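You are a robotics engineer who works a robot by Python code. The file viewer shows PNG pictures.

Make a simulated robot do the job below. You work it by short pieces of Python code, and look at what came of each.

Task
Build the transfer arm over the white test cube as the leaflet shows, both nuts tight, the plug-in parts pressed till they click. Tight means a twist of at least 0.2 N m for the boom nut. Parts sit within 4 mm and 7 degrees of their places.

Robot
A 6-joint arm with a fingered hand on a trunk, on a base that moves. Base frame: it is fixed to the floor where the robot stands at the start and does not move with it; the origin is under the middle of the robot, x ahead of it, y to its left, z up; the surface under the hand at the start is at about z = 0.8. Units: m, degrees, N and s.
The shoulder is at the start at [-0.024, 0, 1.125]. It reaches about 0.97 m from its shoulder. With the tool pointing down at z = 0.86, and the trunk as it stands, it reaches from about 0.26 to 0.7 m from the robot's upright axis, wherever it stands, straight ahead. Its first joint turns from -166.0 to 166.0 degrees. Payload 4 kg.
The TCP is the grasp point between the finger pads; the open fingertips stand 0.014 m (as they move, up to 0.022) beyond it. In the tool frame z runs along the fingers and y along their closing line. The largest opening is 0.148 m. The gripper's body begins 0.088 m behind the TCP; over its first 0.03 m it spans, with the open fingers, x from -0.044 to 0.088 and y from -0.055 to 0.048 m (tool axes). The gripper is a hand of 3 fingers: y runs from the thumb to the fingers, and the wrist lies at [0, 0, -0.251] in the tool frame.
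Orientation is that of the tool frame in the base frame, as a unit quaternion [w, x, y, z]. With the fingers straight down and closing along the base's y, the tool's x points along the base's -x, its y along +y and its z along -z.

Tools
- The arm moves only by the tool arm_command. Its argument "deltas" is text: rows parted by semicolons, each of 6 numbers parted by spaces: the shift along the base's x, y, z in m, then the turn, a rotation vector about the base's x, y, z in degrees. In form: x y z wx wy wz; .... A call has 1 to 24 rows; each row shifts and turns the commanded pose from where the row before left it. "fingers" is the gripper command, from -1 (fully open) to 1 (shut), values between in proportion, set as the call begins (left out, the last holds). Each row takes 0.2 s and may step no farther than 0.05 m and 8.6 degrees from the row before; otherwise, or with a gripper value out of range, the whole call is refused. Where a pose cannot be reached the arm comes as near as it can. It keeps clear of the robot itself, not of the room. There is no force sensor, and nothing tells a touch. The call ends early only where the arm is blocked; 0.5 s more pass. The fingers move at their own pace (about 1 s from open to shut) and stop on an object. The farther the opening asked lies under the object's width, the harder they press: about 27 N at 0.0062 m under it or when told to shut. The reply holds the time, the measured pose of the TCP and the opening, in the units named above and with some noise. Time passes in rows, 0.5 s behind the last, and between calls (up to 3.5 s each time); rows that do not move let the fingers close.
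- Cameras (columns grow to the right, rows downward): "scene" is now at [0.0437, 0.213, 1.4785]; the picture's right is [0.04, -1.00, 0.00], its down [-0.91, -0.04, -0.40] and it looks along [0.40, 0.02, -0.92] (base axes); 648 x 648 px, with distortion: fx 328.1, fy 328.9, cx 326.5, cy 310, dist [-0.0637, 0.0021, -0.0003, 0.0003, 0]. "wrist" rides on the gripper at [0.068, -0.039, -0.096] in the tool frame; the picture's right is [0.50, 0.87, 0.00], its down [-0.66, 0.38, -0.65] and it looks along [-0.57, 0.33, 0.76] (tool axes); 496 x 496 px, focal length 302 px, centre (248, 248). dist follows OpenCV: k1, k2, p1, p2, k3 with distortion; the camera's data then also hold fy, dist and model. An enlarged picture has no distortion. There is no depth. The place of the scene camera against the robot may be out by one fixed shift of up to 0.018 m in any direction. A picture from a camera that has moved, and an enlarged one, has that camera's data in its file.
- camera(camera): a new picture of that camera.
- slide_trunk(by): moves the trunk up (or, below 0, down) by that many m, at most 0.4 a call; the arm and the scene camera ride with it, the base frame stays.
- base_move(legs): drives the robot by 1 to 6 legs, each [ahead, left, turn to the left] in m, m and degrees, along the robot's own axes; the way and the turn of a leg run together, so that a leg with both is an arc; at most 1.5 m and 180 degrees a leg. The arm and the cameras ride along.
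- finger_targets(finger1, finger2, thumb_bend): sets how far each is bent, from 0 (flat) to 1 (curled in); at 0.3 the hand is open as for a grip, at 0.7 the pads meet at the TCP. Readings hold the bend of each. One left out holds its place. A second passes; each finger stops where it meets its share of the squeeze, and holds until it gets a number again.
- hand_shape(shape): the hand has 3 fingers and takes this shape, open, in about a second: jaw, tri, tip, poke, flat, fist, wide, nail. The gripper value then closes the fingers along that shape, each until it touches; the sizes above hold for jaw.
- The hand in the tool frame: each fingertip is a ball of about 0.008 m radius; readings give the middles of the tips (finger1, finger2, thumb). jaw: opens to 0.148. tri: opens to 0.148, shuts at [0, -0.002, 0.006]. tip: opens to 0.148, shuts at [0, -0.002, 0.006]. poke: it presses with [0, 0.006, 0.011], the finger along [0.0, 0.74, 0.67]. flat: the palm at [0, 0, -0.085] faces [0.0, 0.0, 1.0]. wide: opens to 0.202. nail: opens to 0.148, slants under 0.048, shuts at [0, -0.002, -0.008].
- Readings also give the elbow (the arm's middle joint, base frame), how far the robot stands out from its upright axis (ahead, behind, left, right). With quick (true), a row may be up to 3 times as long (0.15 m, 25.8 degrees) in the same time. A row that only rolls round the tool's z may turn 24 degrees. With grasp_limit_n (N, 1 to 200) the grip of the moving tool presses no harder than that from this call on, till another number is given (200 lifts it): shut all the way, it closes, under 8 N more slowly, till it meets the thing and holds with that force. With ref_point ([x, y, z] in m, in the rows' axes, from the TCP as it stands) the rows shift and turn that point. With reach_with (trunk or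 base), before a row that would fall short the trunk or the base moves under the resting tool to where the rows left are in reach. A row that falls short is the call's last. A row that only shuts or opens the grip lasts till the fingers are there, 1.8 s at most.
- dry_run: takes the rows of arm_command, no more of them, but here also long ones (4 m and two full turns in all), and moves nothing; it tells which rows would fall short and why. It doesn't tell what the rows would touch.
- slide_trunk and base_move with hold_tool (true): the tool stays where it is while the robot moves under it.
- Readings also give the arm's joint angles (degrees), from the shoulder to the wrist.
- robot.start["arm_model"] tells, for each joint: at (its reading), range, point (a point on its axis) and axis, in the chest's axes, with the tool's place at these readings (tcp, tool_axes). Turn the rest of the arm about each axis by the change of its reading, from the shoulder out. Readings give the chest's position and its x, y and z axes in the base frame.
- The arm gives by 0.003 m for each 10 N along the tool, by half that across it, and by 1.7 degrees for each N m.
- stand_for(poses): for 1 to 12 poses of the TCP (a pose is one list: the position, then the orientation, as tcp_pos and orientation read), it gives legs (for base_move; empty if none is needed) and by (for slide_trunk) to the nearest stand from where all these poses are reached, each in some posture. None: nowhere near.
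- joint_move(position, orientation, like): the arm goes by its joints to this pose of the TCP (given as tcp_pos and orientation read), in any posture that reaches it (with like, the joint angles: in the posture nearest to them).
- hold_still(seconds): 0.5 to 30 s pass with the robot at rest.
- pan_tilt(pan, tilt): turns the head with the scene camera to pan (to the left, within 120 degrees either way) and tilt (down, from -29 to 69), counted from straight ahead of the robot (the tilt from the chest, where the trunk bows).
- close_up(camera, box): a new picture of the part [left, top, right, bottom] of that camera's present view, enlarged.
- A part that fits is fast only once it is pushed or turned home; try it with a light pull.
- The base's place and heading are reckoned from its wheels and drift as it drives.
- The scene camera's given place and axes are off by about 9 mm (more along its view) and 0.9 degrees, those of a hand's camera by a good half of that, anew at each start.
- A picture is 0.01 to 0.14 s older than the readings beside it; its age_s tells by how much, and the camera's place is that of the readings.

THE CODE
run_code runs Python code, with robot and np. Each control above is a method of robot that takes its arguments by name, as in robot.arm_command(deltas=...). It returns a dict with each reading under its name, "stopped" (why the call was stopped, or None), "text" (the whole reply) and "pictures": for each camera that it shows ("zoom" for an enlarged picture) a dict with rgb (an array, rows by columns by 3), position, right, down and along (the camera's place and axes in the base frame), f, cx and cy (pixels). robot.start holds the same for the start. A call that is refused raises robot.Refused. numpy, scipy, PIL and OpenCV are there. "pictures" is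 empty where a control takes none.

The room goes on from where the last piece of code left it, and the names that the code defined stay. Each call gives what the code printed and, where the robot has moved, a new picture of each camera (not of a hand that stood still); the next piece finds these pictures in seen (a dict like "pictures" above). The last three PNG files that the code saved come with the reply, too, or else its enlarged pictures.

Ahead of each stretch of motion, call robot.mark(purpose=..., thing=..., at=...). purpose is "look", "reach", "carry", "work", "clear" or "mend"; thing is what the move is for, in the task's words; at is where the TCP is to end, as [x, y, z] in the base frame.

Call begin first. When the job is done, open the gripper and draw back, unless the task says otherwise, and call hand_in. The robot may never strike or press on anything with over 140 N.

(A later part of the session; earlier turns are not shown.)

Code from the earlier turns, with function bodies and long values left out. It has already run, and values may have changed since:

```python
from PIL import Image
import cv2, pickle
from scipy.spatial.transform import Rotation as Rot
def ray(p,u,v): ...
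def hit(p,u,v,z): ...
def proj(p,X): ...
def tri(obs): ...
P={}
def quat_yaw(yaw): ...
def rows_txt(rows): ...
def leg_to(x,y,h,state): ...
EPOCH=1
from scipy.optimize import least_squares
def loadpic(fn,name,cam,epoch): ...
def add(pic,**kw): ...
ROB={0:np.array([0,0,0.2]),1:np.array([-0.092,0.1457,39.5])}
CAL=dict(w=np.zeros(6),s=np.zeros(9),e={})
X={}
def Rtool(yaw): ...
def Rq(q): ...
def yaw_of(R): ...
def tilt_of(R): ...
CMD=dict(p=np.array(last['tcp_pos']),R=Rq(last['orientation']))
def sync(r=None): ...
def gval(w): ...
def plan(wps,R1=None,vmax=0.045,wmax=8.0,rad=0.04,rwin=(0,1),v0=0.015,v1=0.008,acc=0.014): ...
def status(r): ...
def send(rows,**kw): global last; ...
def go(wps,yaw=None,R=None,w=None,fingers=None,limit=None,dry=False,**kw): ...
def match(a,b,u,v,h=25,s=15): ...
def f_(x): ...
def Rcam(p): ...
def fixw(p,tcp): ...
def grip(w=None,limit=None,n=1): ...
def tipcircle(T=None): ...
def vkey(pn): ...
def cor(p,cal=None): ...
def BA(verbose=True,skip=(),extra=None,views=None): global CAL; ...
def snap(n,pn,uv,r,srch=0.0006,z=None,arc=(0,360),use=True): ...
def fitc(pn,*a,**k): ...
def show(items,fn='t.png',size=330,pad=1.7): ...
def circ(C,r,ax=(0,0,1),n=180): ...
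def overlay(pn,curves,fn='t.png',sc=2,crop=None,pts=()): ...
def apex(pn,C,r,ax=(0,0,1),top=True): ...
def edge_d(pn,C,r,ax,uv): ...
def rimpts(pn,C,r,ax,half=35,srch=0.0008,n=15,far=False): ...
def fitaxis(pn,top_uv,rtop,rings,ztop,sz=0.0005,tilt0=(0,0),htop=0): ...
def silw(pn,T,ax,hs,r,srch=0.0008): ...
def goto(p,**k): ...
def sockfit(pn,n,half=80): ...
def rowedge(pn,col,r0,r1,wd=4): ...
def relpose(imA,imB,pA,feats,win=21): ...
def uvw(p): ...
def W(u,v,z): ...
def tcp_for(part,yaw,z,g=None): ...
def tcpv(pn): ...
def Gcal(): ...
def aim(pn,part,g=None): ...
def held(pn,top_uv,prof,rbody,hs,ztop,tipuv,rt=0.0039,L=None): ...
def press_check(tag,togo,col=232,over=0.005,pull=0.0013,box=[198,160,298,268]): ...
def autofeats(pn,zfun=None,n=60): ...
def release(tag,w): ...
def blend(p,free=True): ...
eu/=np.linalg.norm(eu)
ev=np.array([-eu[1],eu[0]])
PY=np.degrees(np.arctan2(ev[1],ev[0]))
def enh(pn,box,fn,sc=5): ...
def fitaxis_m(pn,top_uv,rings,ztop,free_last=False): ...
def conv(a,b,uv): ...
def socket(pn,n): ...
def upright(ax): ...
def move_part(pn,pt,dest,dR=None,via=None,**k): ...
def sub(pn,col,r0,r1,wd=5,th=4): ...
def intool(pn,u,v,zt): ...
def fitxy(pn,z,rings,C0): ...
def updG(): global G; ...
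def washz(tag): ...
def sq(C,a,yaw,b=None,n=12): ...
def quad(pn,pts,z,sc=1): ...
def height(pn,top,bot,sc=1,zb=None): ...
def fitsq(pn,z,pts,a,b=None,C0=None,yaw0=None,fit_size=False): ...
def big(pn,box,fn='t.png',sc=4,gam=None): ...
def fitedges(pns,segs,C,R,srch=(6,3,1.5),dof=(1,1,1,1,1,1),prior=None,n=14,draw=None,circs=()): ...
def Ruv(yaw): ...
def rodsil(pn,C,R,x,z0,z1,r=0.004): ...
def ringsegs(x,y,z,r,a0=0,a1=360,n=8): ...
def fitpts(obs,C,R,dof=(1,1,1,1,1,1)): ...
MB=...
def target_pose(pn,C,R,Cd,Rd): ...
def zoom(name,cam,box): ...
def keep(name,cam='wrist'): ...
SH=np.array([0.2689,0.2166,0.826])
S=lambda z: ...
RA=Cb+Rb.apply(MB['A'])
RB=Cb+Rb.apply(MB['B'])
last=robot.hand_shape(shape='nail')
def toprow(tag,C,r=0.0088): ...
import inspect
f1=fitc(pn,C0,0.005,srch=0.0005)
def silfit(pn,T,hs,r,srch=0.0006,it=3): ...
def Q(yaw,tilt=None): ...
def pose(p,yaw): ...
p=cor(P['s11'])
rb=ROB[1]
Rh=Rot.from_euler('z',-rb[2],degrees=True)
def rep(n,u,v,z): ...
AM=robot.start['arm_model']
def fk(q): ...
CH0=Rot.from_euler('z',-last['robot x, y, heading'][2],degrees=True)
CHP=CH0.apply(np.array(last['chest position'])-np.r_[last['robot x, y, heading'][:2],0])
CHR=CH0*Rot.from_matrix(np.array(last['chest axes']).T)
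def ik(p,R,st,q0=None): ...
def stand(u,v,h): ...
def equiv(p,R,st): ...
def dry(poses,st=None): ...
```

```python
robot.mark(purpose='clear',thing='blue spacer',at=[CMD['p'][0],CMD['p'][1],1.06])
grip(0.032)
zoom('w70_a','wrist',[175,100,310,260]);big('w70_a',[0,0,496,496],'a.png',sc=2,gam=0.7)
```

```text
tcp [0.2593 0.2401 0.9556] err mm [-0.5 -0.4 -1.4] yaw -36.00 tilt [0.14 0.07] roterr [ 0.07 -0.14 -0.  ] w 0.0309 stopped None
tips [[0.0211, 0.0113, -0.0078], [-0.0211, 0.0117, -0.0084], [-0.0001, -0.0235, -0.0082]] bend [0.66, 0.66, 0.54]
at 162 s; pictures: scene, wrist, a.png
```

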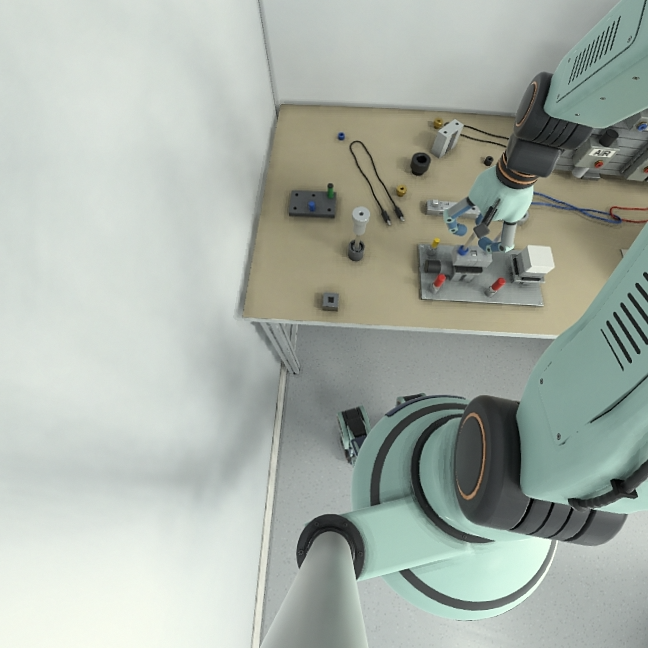

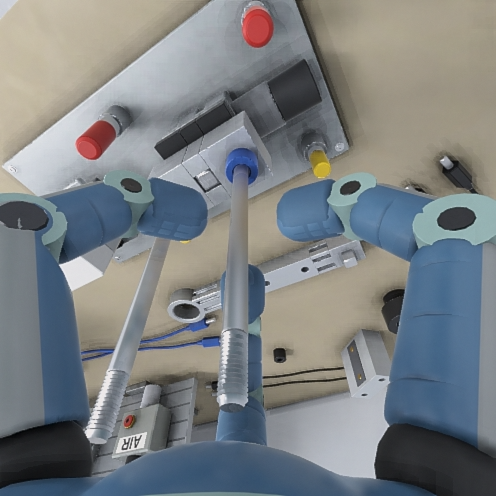

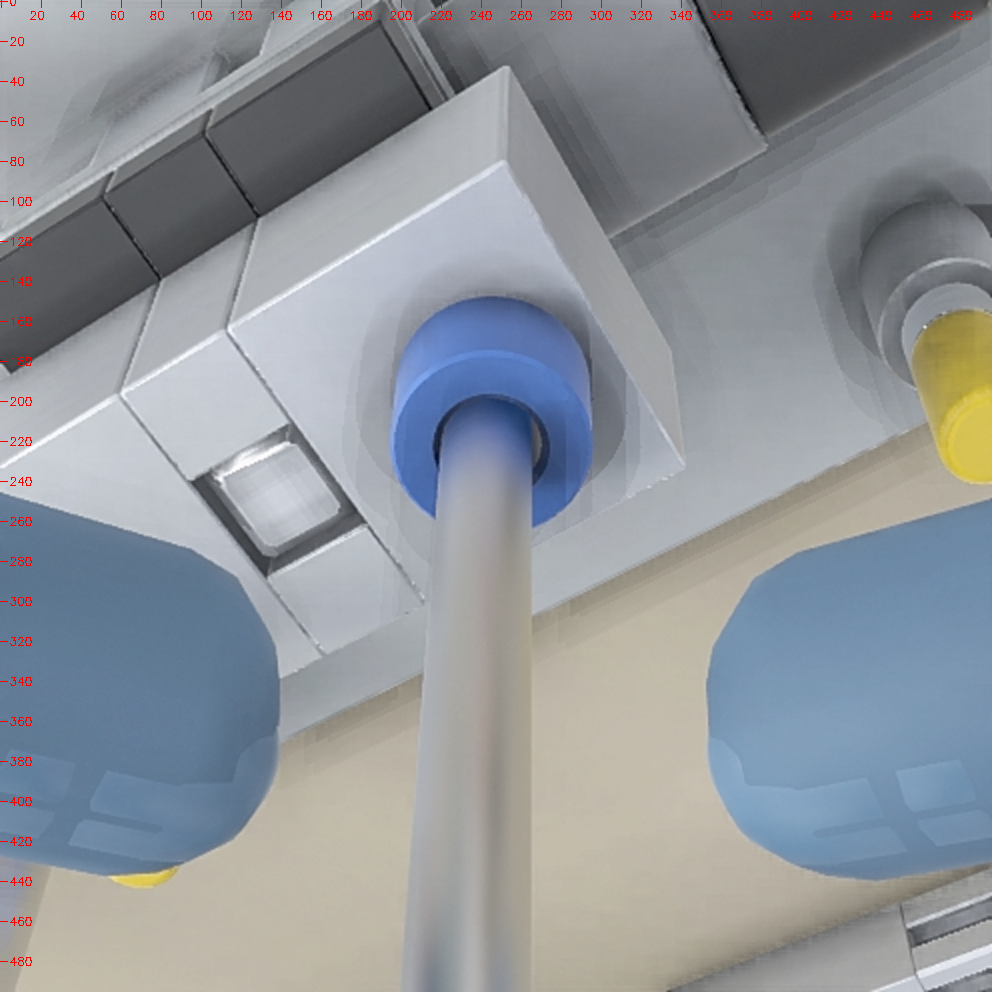

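```python
c=CMD['p'].copy();e=W(-0.2,0.25,1.0)
robot.mark(purpose='reach',thing='blue spacer',at=[0.5255,0.645,0.811])
wps=[[c[0],c[1],1.08],e]
go(wps,yaw=24,rwin=(0.32,1),rad=0.03,dry=True)
go(wps,yaw=24,rwin=(0.32,1),rad=0.03)
keep('w71');keep('s12','scene')
st=stand(-0.105,-0.248,24);print(st,leg_to(*st,last['robot x, y, heading']),last['stands out'])
```

```text
16 every row is in reach
tcp [0.4166 0.5001 0.9987] err mm [ 0.6 -0.9 -1.3] yaw 23.90 tilt [-0.11 -0.02] roterr [-0.02  0.11 -0.1 ] w 0.031 stopped None
[-0.0004  0.2117 24.    ] [0.11300963187292296, 0.007762172120222972, -15.5] [0.694, 0.278, 0.343, 0.26]
at 166 s; pictures: scene, wrist
```

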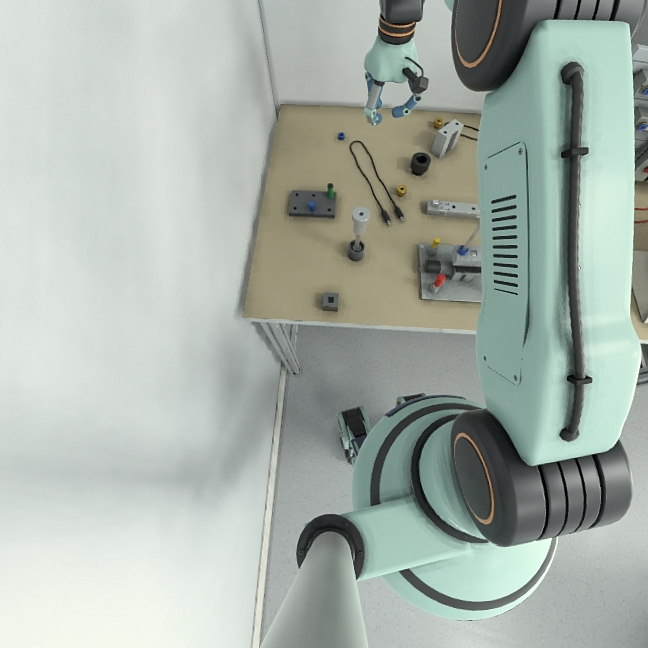

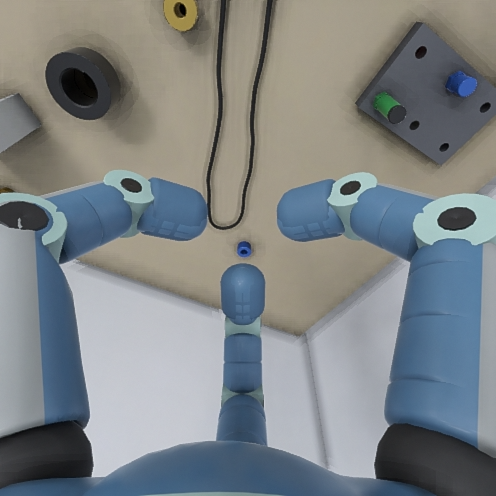

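```python
zoom('w71_a','wrist',[200,200,290,290]);zoom('w71_b','wrist',[340,10,496,170]);zoom('w71_c','wrist',[30,0,210,140])
last=robot.base_move(legs=[leg_to(*st,last['robot x, y, heading'])],hold_tool=True)
print(last['text'])
EPOCH=2;ROB[2]=np.array(last['robot x, y, heading'])
status(last)
```

```text
clock: 168.6
tcp_pos: [0.4183, 0.4981, 0.9984]
orientation: [0.002, -0.203, 0.979, 0.001]
width: 0.031
shape: nail
bend: [0.66, 0.66, 0.54]
fingertips: [[0.0211, 0.0113, -0.0078], [-0.0211, 0.0117, -0.0084], [-0.0001, -0.0235, -0.0082]]
joint angles: [-10.5, 24.4, 0.0, 94.6, -1.9, 53.3, -78.1]
elbow: [0.1677, 0.3236, 1.4224]
trunk travel left (down, up): [-0.275, 0.042]
robot x, y, heading: [-0.0001, 0.213, 23.9]
stands out: [0.569, 0.278, 0.343, 0.26]
chest position: [-0.0511, 0.1911, 1.1299]
chest axes: [[0.9064, 0.4013, -0.1319], [-0.4049, 0.9144, 0.0002], [0.1207, 0.0532, 0.9913]]
head pan, tilt: [-12.0, 68.7]
tcp [0.4183 0.4981 0.9984] err mm [ 2.3 -2.9 -1.6] yaw 23.43 tilt [0.2  0.16] roterr [ 0.16 -0.2  -0.57] w 0.031 stopped None
at 169 s; pictures: scene, wrist, 454_zoom.png, 455_zoom.png, 456_zoom.png
```

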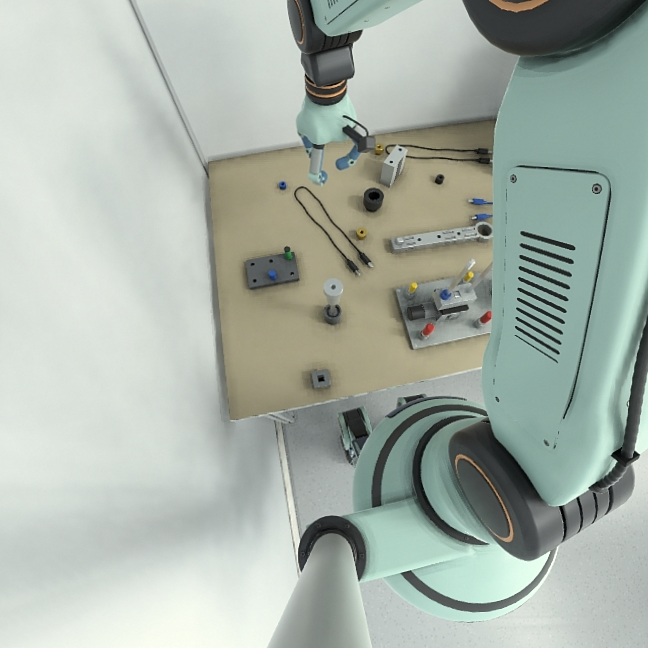

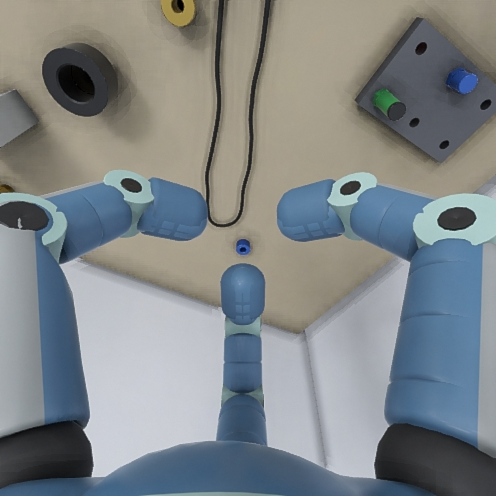

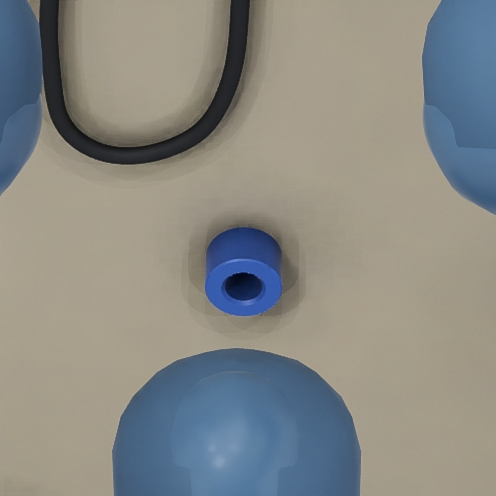

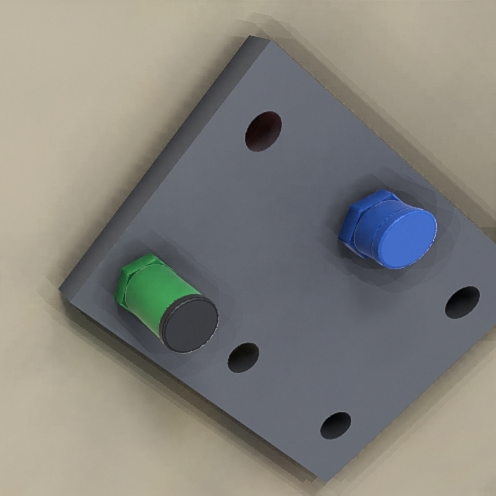

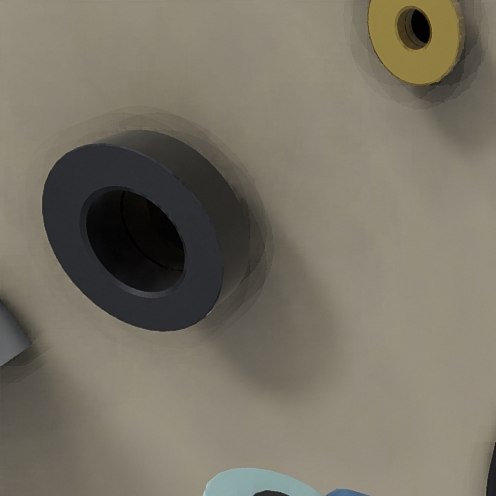

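```python
sync();CMDOLD=dict(CMD)
robot.camera(camera='wrist');keep('w72')
zoom('w72_a','wrist',[200,200,290,290]);zoom('w72_b','wrist',[340,10,496,170]);zoom('w72_c','wrist',[30,0,210,140])
F={}
for v in('w71','w72'):
    p=cor(P[v+'_a']);c0=hit(p,*( (244,287) if v=='w71' else (238,278)),0.8105);F[v,'blue2']=fitc(v+'_a',c0,0.009,srch=0.002)
    for n,pn,r in[('bush',v+'_c',0.020),('green',v+'_b',0.006),('blueP',v+'_b',0.007)]:
        if v=='w71': c0=hit(cor(P[pn]),*{'bush':(134,240),'green':(190,323),'blueP':(406,238)}[n],X[n][2])
        else: c0=hit(cor(P[pn]),*{'bush':(128,231),'green':(191,314),'blueP':(412,229)}[n],X[n][2])
        F[v,n]=fitc(pn,c0,r,srch=0.002)
for k,f in F.items():print(k,f['C'],round(f['r'],4),round(f['mad'],3),X[k[1]])
show(list(F.values()),'a.png',size=250)
```

```text
('w71', 'blue2') [0.5242 0.6444 0.8105] 0.009 0.031 [0.5255 0.645  0.8105]
('w71', 'bush') [0.5103 0.4102 0.8402] 0.0205 0.127 [0.5108 0.411  0.8402]
('w71', 'green') [0.3187 0.5707 0.8492] 0.0068 0.059 [0.3196 0.571  0.8492]
('w71', 'blueP') [0.263  0.592  0.8312] 0.0069 0.043 [0.2639 0.5922 0.8312]
('w72', 'blue2') [0.5282 0.638  0.8105] 0.009 0.035 [0.5255 0.645  0.8105]
('w72', 'bush') [0.5108 0.4047 0.8402] 0.0204 0.095 [0.5108 0.411  0.8402]
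('w72', 'green') [0.3226 0.5663 0.8492] 0.0067 0.057 [0.3196 0.571  0.8492]
('w72', 'blueP') [0.2673 0.5881 0.8312] 0.0069 0.042 [0.2639 0.5922 0.8312]
at 169 s; pictures: a.png
```

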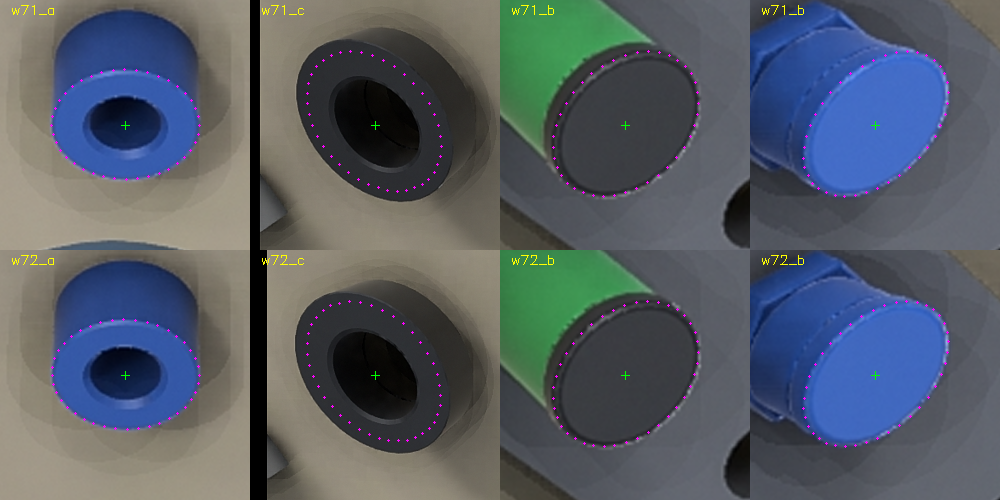

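```python
for v in('w71','w72'):
    F[v,'bush']=fitc(v+'_c',F[v,'bush']['C'],0.0245,srch=0.003);print(F[v,'bush']['C'],F[v,'bush']['r'],F[v,'bush']['mad'])
def rigid(A,B):
    A=np.array(A)[:,:2];B=np.array(B)[:,:2];a=A-A.mean(0);b=B-B.mean(0)
    th=np.arctan2((a[:,0]*b[:,1]-a[:,1]*b[:,0]).sum(),(a*b).sum());Rz=Rot.from_euler('z',th).as_matrix()[:2,:2];t=B.mean(0)-Rz@A.mean(0)
    print('turn deg',np.degrees(th),'res mm',np.round((A@Rz.T+t-B)*1e3,2).tolist());return th,t
def reloc(th,t):
    """carry all stored places, and the pictures of older stands, into the present odometry frame"""
    global SH,RA,RB,PY,eu,ev
    Rz=Rot.from_euler('z',th);t3=np.r_[t,0];T=lambda p:(Rz.apply(np.r_[p,0][:3])+t3)[:len(p)]
    for n in X:X[n]=T(X[n])
    SH,RA,RB=T(SH),T(RA),T(RB);PY=PY+np.degrees(th);eu=Rz.apply(np.r_[eu,0])[:2];ev=Rz.apply(np.r_[ev,0])[:2]
    for e in ROB:
        if e==EPOCH:continue
        o=np.r_[ROB[e][:2],0];old=CAL['e'].get(e,np.zeros(3));no=T(o+[old[0],old[1],0])
        CAL['e'][e]=np.r_[(no-o)[:2],old[2]+th]
    print('SH',SH,'PY',PY,'RA',RA,'RB',RB,'robot uv',uvw(np.r_[ROB[EPOCH][:2],0]))
ns=['blue2','bush','green','blueP']
th,t=rigid([F['w71',n]['C'] for n in ns],[F['w72',n]['C'] for n in ns])
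reloc(th,t)
print(X['blue2'],F['w72','blue2']['C'])
src=inspect.getsource(BA).replace("if e!=1]","if e!=EPOCH]");exec(src)
robot.camera(camera='scene');keep('s13','scene')
t_=overlay('s13',[[X[n] for n in['blue2','bush','green','blueP','blk1','nut1','nutFar','cylA','cylB','boomH1','boomH2']]+[RA,RB]],'a.png',sc=3,crop=[230,130,510,400])
```

```text
[0.5101 0.4105 0.8402] 0.023904149594019285 0.03790070037446726
[0.5118 0.4049 0.8402] 0.02382956939552056 0.040314072532106685
turn deg -0.5432935119922865 res mm [[0.28, 0.15], [0.48, -0.48], [-0.25, 0.16], [-0.52, 0.17]]
SH [0.2692 0.2129 0.826 ] PY 23.453523861028586 RA [0.2791 0.1901 1.0254] RB [0.2599 0.2341 1.0254] robot uv [-0.1073 -0.247   0.    ]
[0.5298 0.6388 0.8105] [0.5282 0.638  0.8105]
at 169 s; pictures: a.png
```

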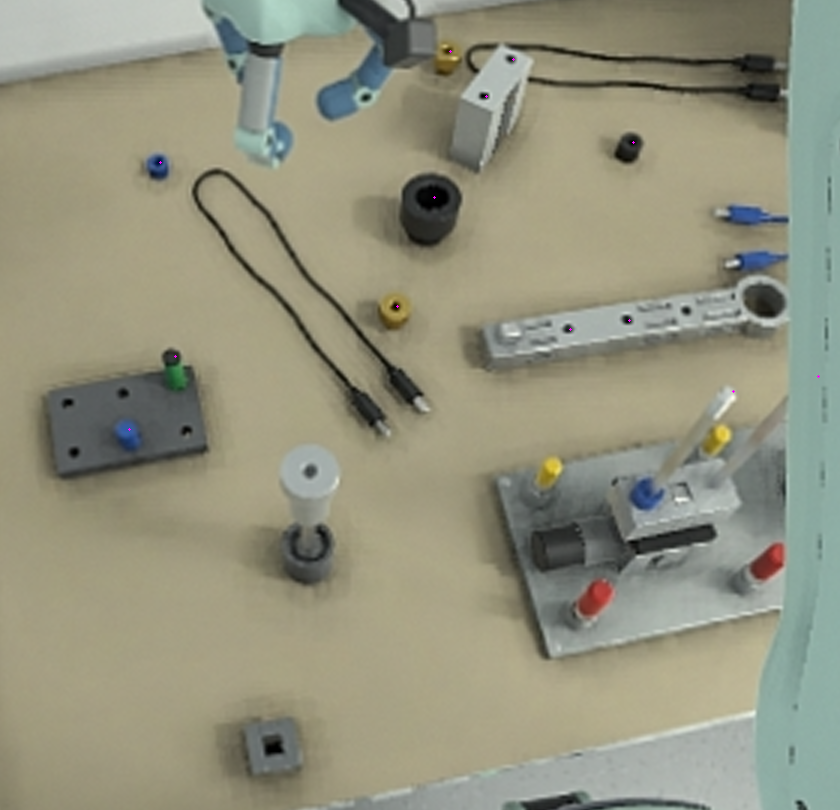

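```python
CMD['p']=np.array([0.4177,0.499,1.0]);CMD['R']=Rtool(23.5)
b2=F['w72','blue2']['C']
robot.mark(purpose='reach',thing='blue spacer',at=[b2[0],b2[1],0.811])
e=tcp_for(b2,23.5,0.832)
wps=[e+[-0.005,-0.007,0.05],e]
go(wps,yaw=23.5,dry=True);go(wps,yaw=23.5)
zoom('w73_a','wrist',[185,130,305,270]);big('w73_a',[0,0,496,496],'a.png',sc=2)
f=fitc('w73_a',b2,0.009,srch=0.003);print(f['C'],f['r'],f['mad'],'aim',aim('w73_a',f['C'])*1e3,last['joint angles']);show([f],'b.png')
```

```text
9 every row is in reach
tcp [0.5304 0.6375 0.8291] err mm [ 2.4  0.1 -2.9] yaw 23.43 tilt [0.22 0.05] roterr [ 0.05 -0.22 -0.07] w 0.031 stopped None
[0.527  0.6388 0.8105] 0.008988901998091513 0.023684683578345488 aim [ -1.9116   0.785  -20.6743] [-14.3, 67.3, 0.0, 39.6, -2.2, 65.6, -74.4]
at 171 s; pictures: scene, wrist, a.png, b.png
```

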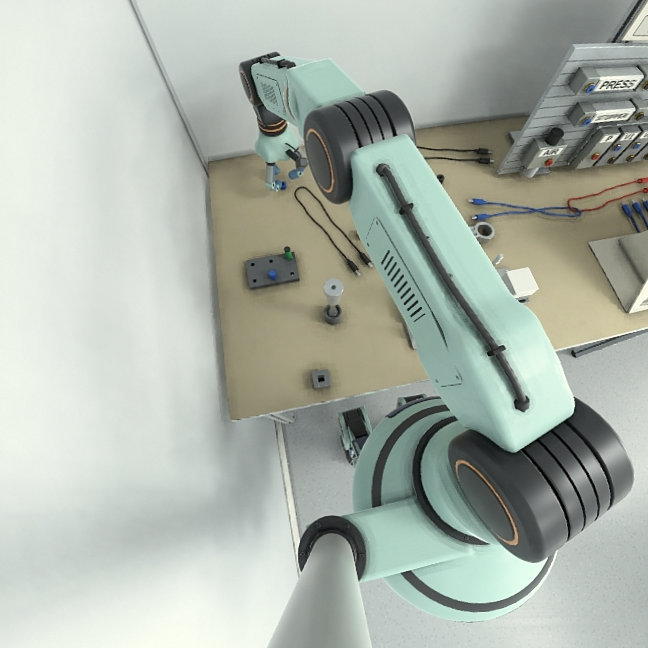

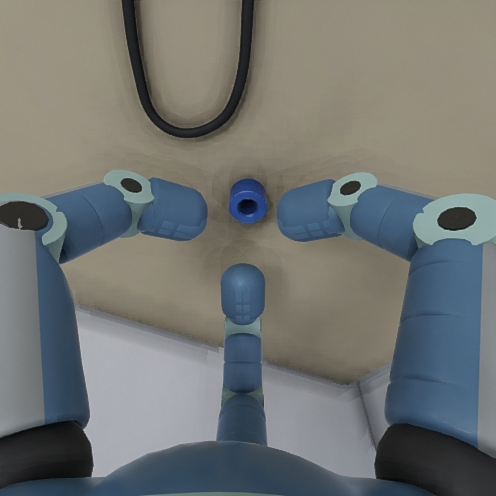

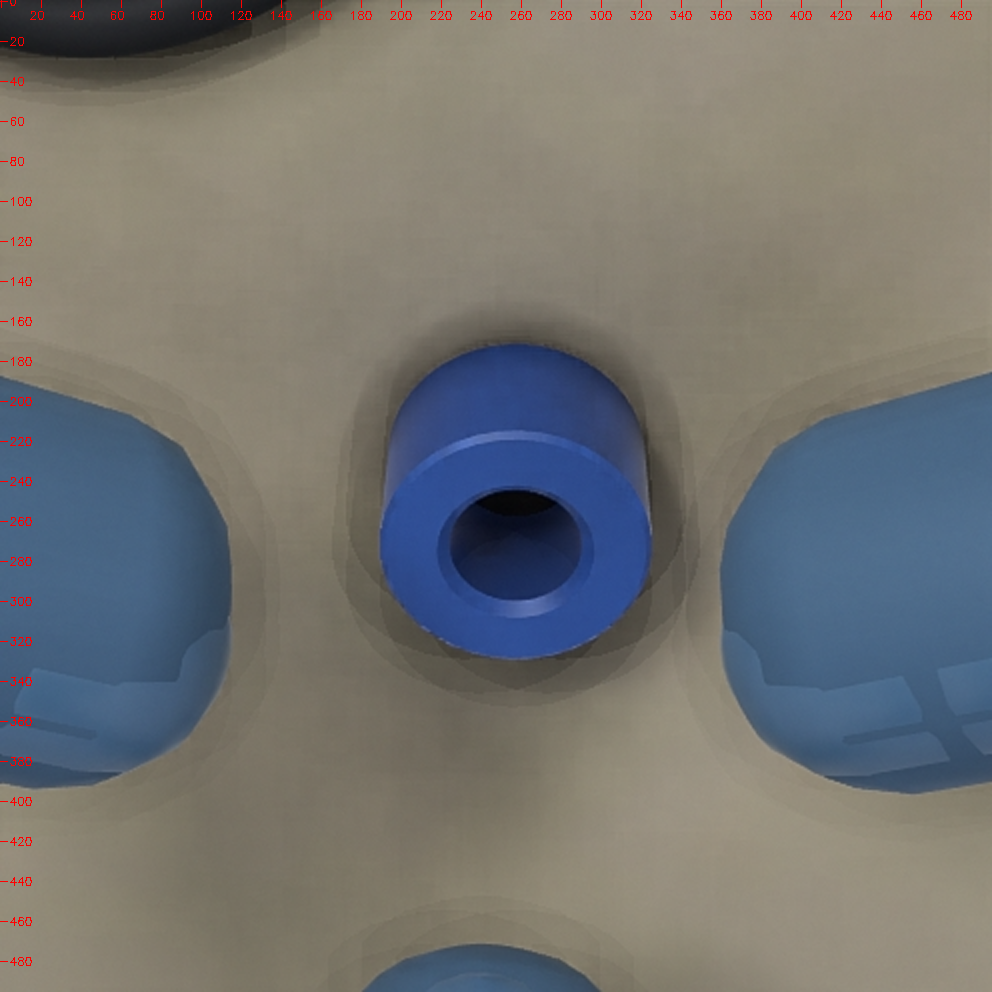

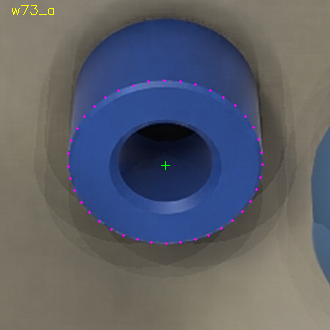

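```python
d=aim('w73_a',f['C']);c=CMD['p']+[d[0],d[1],0]
go([c+[0,0,-0.008],c+[0,0,-0.0203]],vmax=0.008,v0=0.008,v1=0.004,rad=0.004)
grip(limit=6)
zoom('w74_a','wrist',[195,150,290,255]);big('w74_a',[0,0,496,496],'a.png',sc=2,gam=0.7)
```

```text
tcp [0.5269 0.6385 0.8084] err mm [ 0.8  0.4 -3.3] yaw 23.43 tilt [0.34 0.07] roterr [ 0.07 -0.34 -0.07] w 0.031 stopped None
tcp [0.5265 0.6385 0.8089] err mm [ 0.4  0.4 -2.8] yaw 23.43 tilt [0.2  0.16] roterr [ 0.16 -0.2  -0.07] w 0.0112 stopped None
tips [[0.0105, 0.0072, -0.0088], [-0.0117, 0.0072, -0.0085], [0.0003, -0.014, -0.0074]] bend [0.72, 0.72, 0.6]
at 174 s; pictures: scene, wrist, a.png
```

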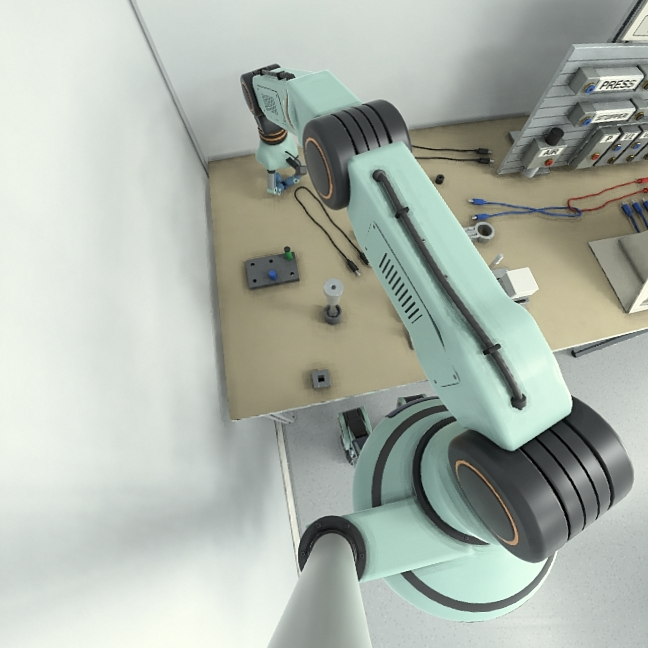

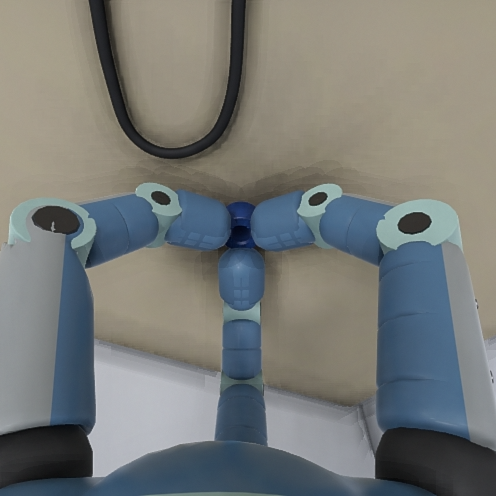

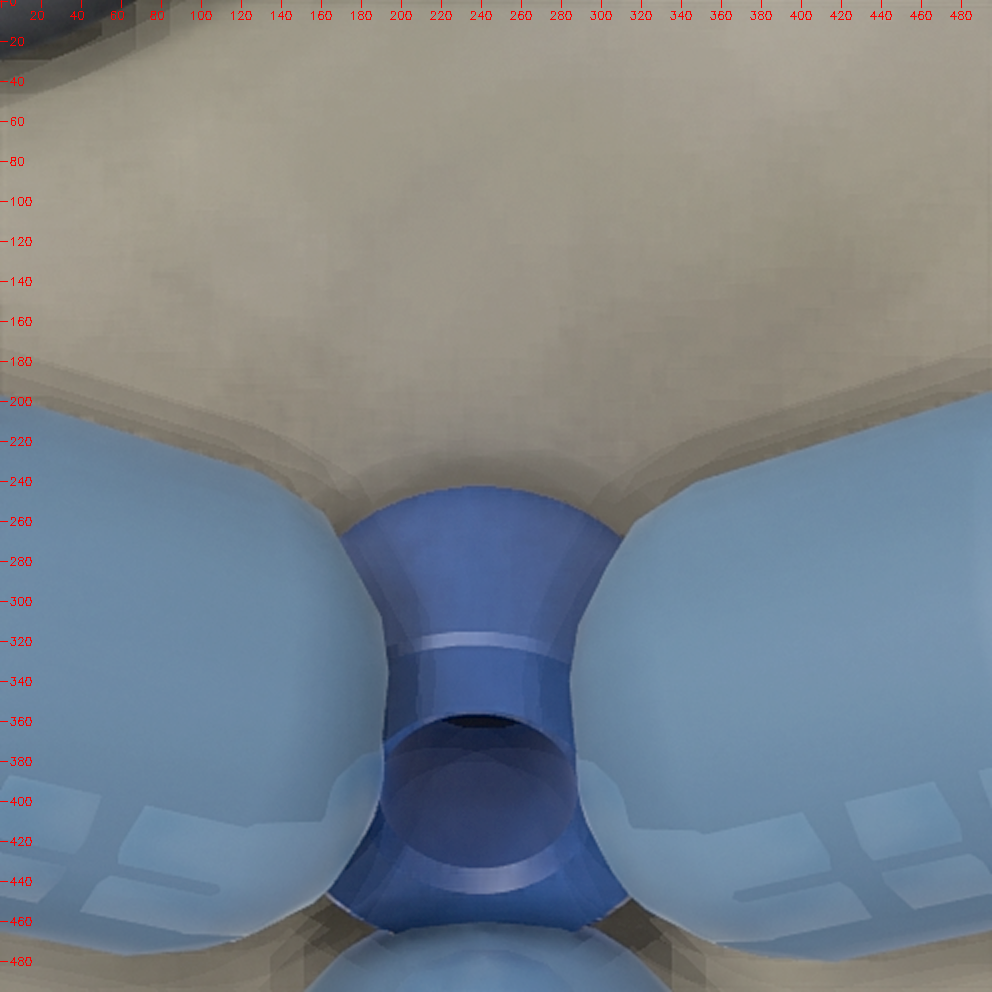

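```python
robot.mark(purpose='carry',thing='blue spacer',at=[RA[0],RA[1],0.957])
sp_t=intool('w74_a',239,401,0.0);print(sp_t*1e3)
end=tcp_for(RA,23.5,1.0254+0.012+0.012,g=np.r_[sp_t[:2],0])
c=CMD['p'].copy();dirn=(c-end)[:2]/np.linalg.norm((c-end)[:2])
wps=[[c[0],c[1],0.88],np.r_[end[:2]+0.13*dirn,1.075],np.r_[end[:2],1.075],end]
go(wps,rad=[0.05,0.06,0.025],dry=True)
go(wps,rad=[0.05,0.06,0.025],v0=0.008,acc=0.01)
zoom('w75_a','wrist',[195,150,290,255]);big('w75_a',[0,0,496,496],'a.png',sc=2,gam=0.7)
zoom('w75_b','wrist',[160,60,330,200]);big('w75_b',[0,0,496,496],'b.png',sc=2)
```

```text
[-0.3057 -0.5765  0.    ]
17 every row is in reach
tcp [0.2788 0.1906 1.0474] err mm [ 0.2  0.1 -2. ] yaw 23.54 tilt [0.31 0.18] roterr [ 0.18 -0.31  0.04] w 0.0103 stopped None
at 178 s; pictures: scene, wrist, a.png, b.png
```

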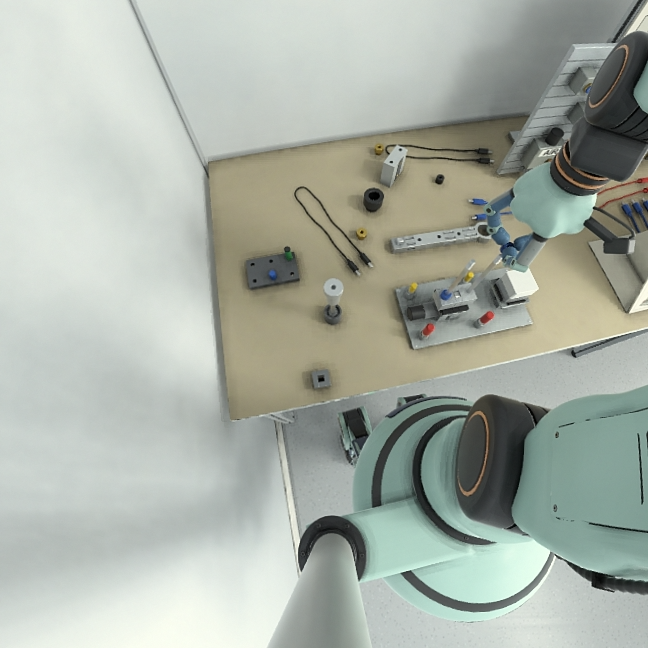

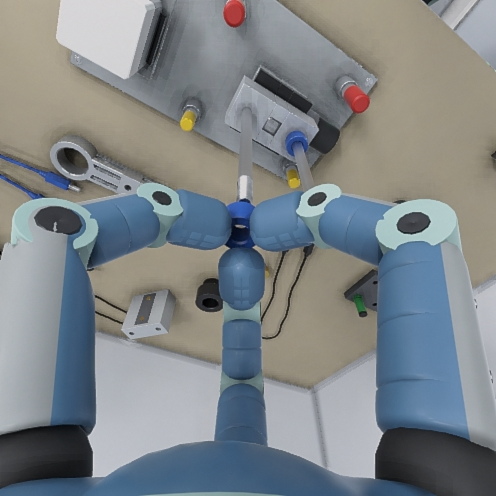

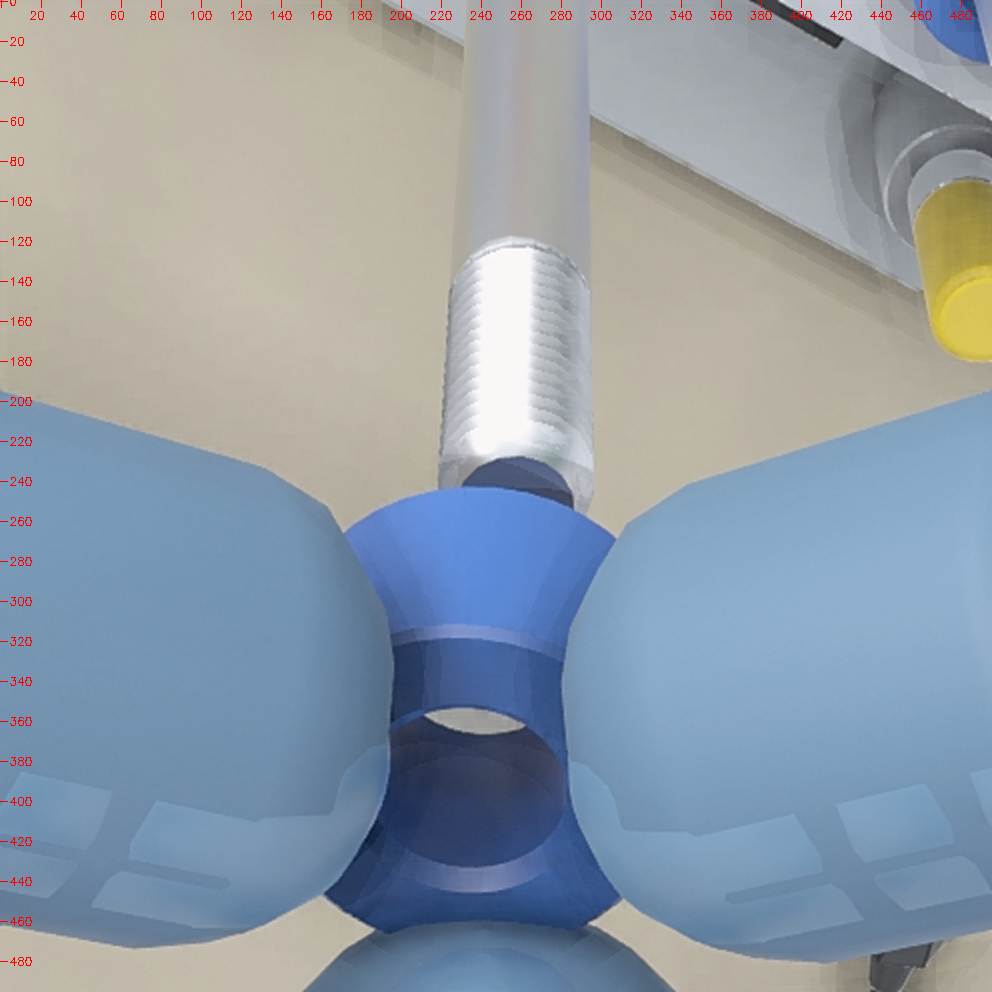

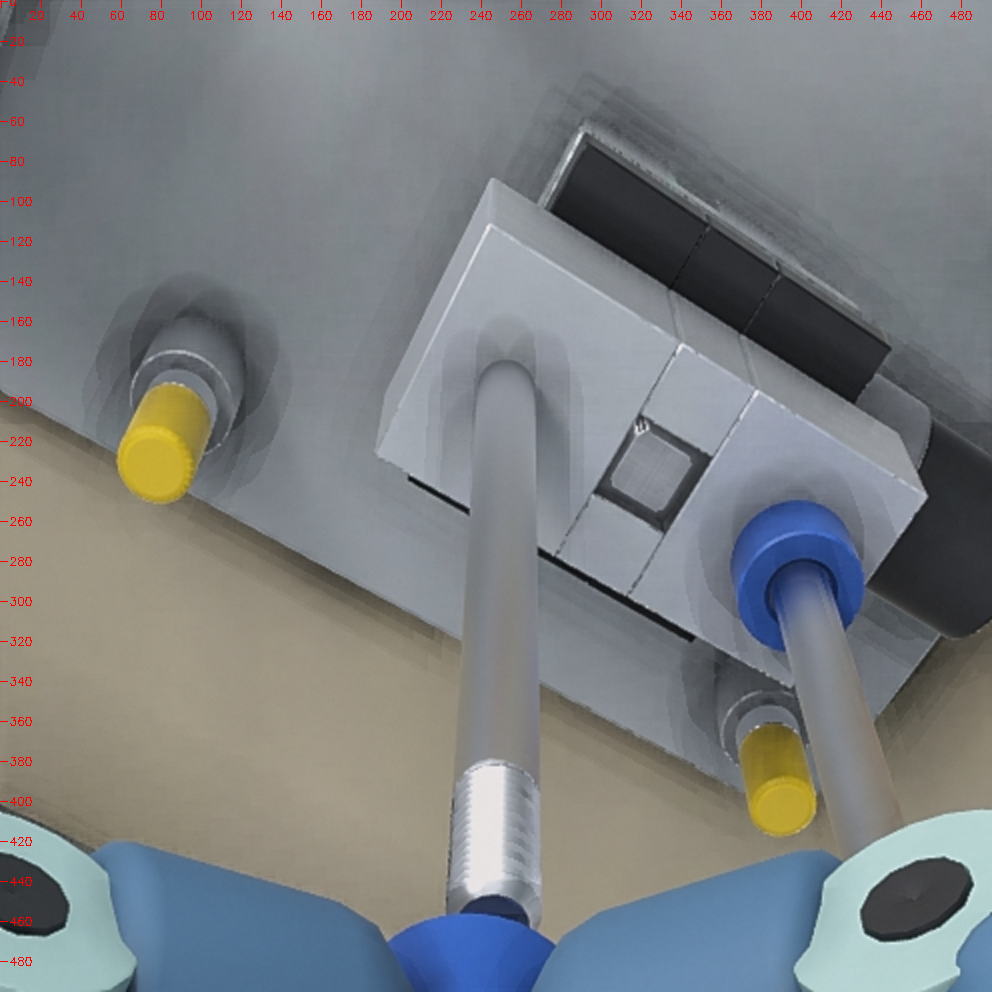

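```python
def fitrings(pn,C,rings,ax=(0,0,1),srch=0.0006,it=3,zs=0.0007,tilt=True,fn=None,verbose=True):
    """rings: (depth below the top, radius, far side?, half angle); top centre and axis of a round part"""
    C0=np.array(C,float);C=C0.copy();ax=np.array(ax,float)
    for k in range(it):
        E=[rimpts(pn,C-ax*h,r,ax,half=hf,srch=srch*(1 if k==0 else 0.6),n=11,far=far) for h,r,far,hf in rings]
        def pose(x): a=np.array([x[3],x[4],1]);return x[:3],a/np.linalg.norm(a)
        def f_(x):
            c,a=pose(x);return np.concatenate([edge_d(pn,c-a*h,r,a,e) for (h,r,_,_),e in zip(rings,E)]+[[(x[2]-C0[2])/zs],x[3:]/(0.1 if tilt else 1e-4)])
        s=least_squares(f_,np.r_[C,ax[:2]/ax[2]],x_scale=[1e-3]*3+[1e-2]*2,loss='cauchy',f_scale=0.7);C,ax=pose(s.x)
    if verbose:print('C',C,'tilt',np.round(np.degrees(ax[:2]),2),'mad px',np.round(np.median(abs(s.fun)),2),'bottom',C-ax*max(r[0] for r in rings))
    if fn:overlay(pn,[circ(C-ax*h,r,ax) for h,r,_,_ in rings],fn)
    return C,ax
SPR=[(0,0.0052,False,45),(0,0.0052,True,30),(0.0009,0.0043,True,45),(0.012,0.009,False,45),(0.0111,0.0043,True,25)]
C1,a1=fitrings('w67_a',f1['C'],SPR)
pn='w75_a'
C2,a2=fitrings(pn,hit(cor(P[pn]),236,398,tcpv(pn)[2]),SPR,fn='a.png')
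T=hit(cor(P[pn]),258,256,RA[2]);T,s=silfit(pn,T,[0.004,0.008,0.012,0.016,0.025,0.03,0.04],0.004);print(T,np.round(s,2).tolist())
ROD=[(0,0.0032,False,50),(0.02,0.004,False,50)]
T2,_=fitrings(pn,T,ROD,tilt=False,zs=0.0002,fn='b.png')
T0,_=fitrings('w67_a',[0.2593,0.2391,1.0254],ROD,tilt=False,zs=0.0002)
obs=[('w75_b',MB['c1'],(244.5,112)),('w75_b',MB['c2'],(463,248)),('w75_b',MB['s1'],(340,172)),('w75_b',MB['s2'],(377.5,195.5)),('w75_b',MB['f1'],(277.5,278)),('w75_b',MB['f2'],(313.5,297.5)),('w75_b',(0.0358,0.01675,0),(188,227))]
c_,r_=fitpts(obs,np.r_[SH[:2],0.8915],Ruv(PY),(1,1,1,0,0,1));print('rodA by block',c_+r_.apply(MB['A']),RA)
```

```text
C [0.2606 0.2368 1.0446] tilt [-2.92  0.57] mad px 1.61 bottom [0.2612 0.2367 1.0326]
C [0.28   0.1904 1.0477] tilt [ 0.99 -2.44] mad px 0.39 bottom [0.2798 0.1909 1.0357]
[0.2781 0.191  1.0254] [[4.0, 3.98], [3.92, 4.02], [3.96, 3.96], [3.98, 3.96], [3.94, 4.0], [3.97, 3.92], [4.03, 3.96]]
C [0.2785 0.1915 1.0244] tilt [-0. -0.] mad px 0.22 bottom [0.2785 0.1915 1.0044]
C [0.2599 0.2397 1.0254] tilt [ 0. -0.] mad px 0.95 bottom [0.2599 0.2397 1.0054]
C [0.2683 0.2129 0.8911] uv [-0.3859 -0.8274] yaw 24.20 tilt [0. 0.] res px [ 0.1  0.5 -0.1  0.3 -0.4 -0.3  0.4 -0.   0.  -0.7  0.5  0.3 -0.5 -0.1]
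rodA by block [0.2781 0.191  1.0244] [0.2791 0.1901 1.0254]
at 178 s; pictures: a.png, b.png
```

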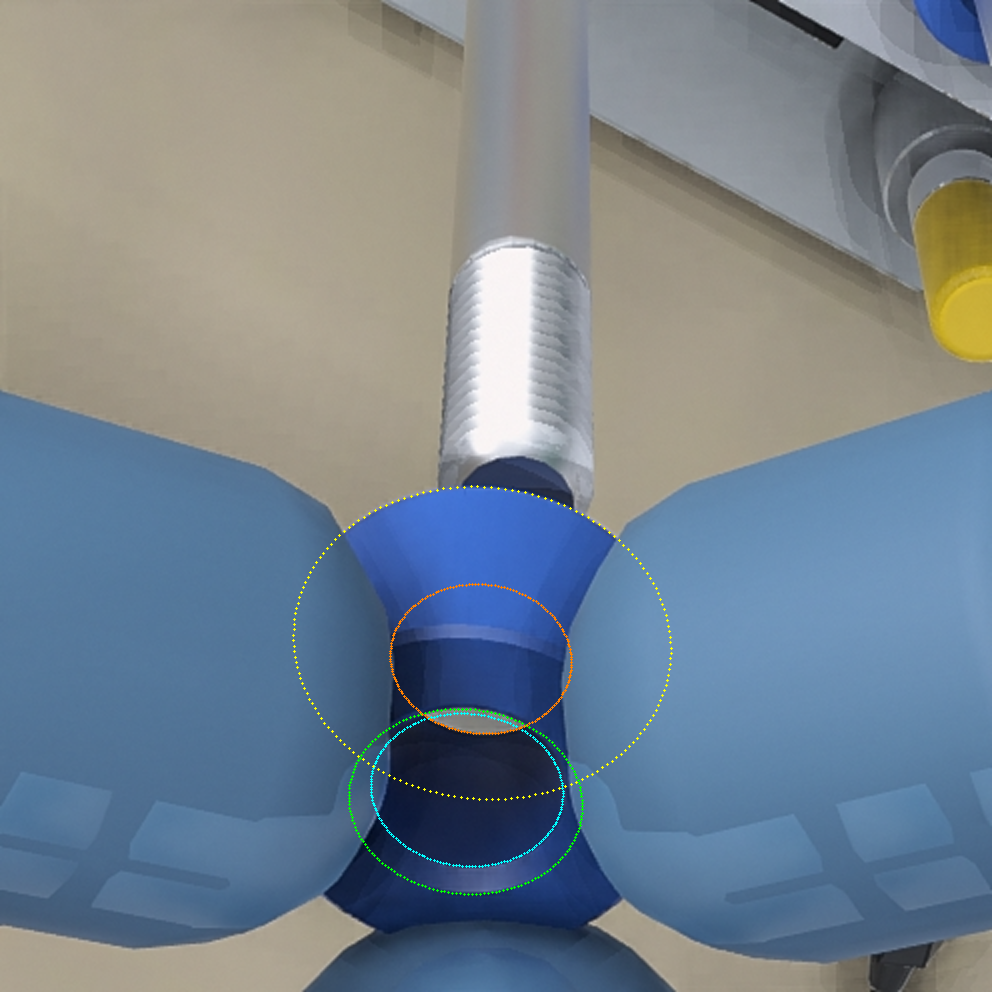

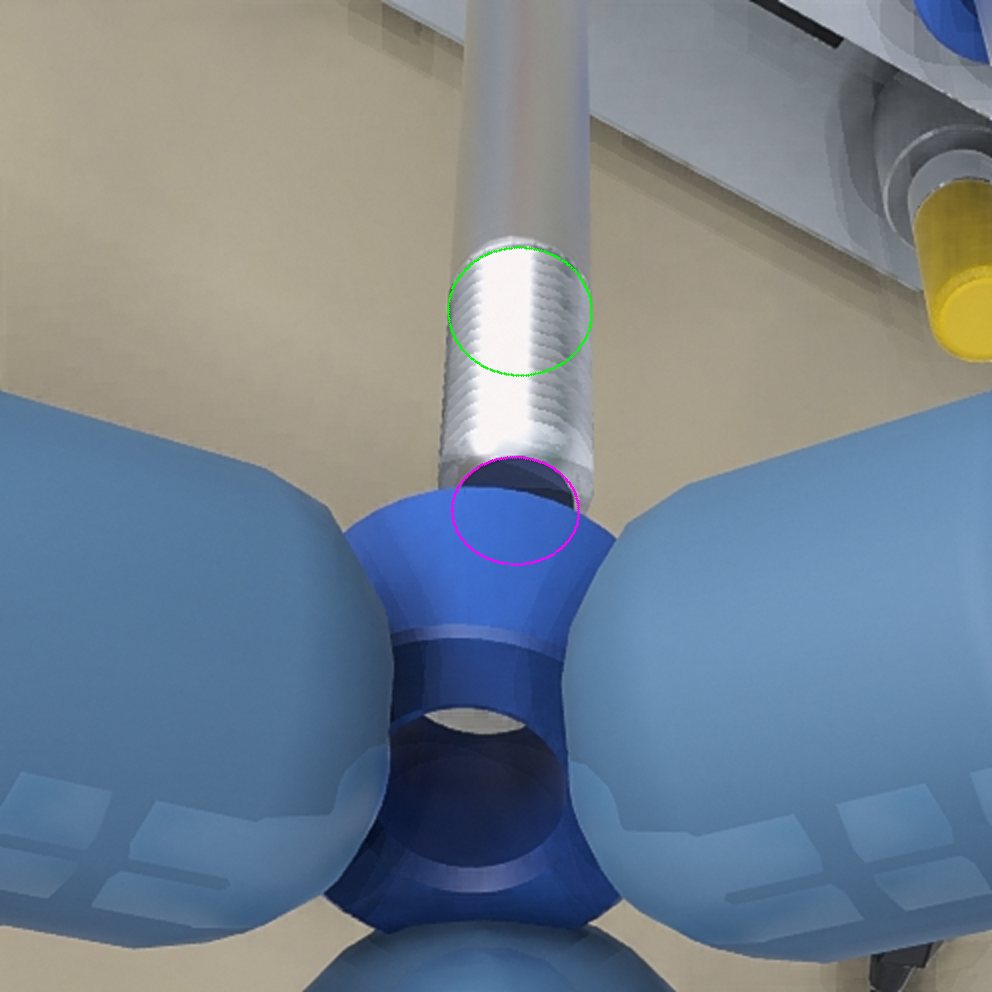

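```python
c=CMD['p']+[-0.0016,0.0005,0]
go([c-[0,0,0.005],c-[0,0,0.0165]],vmax=0.005,v0=0.005,v1=0.003,rad=0.003)
pn='w76_a';zoom(pn,'wrist',[195,150,290,255]);big(pn,[0,0,496,496],'a.png',sc=2,gam=0.7)
```

```text
tcp [0.2775 0.1901 1.0311] err mm [ 0.5 -0.9 -1.8] yaw 23.43 tilt [0.22 0.05] roterr [ 0.05 -0.22 -0.07] w 0.0104 stopped None
at 179 s; pictures: scene, wrist, a.png
```

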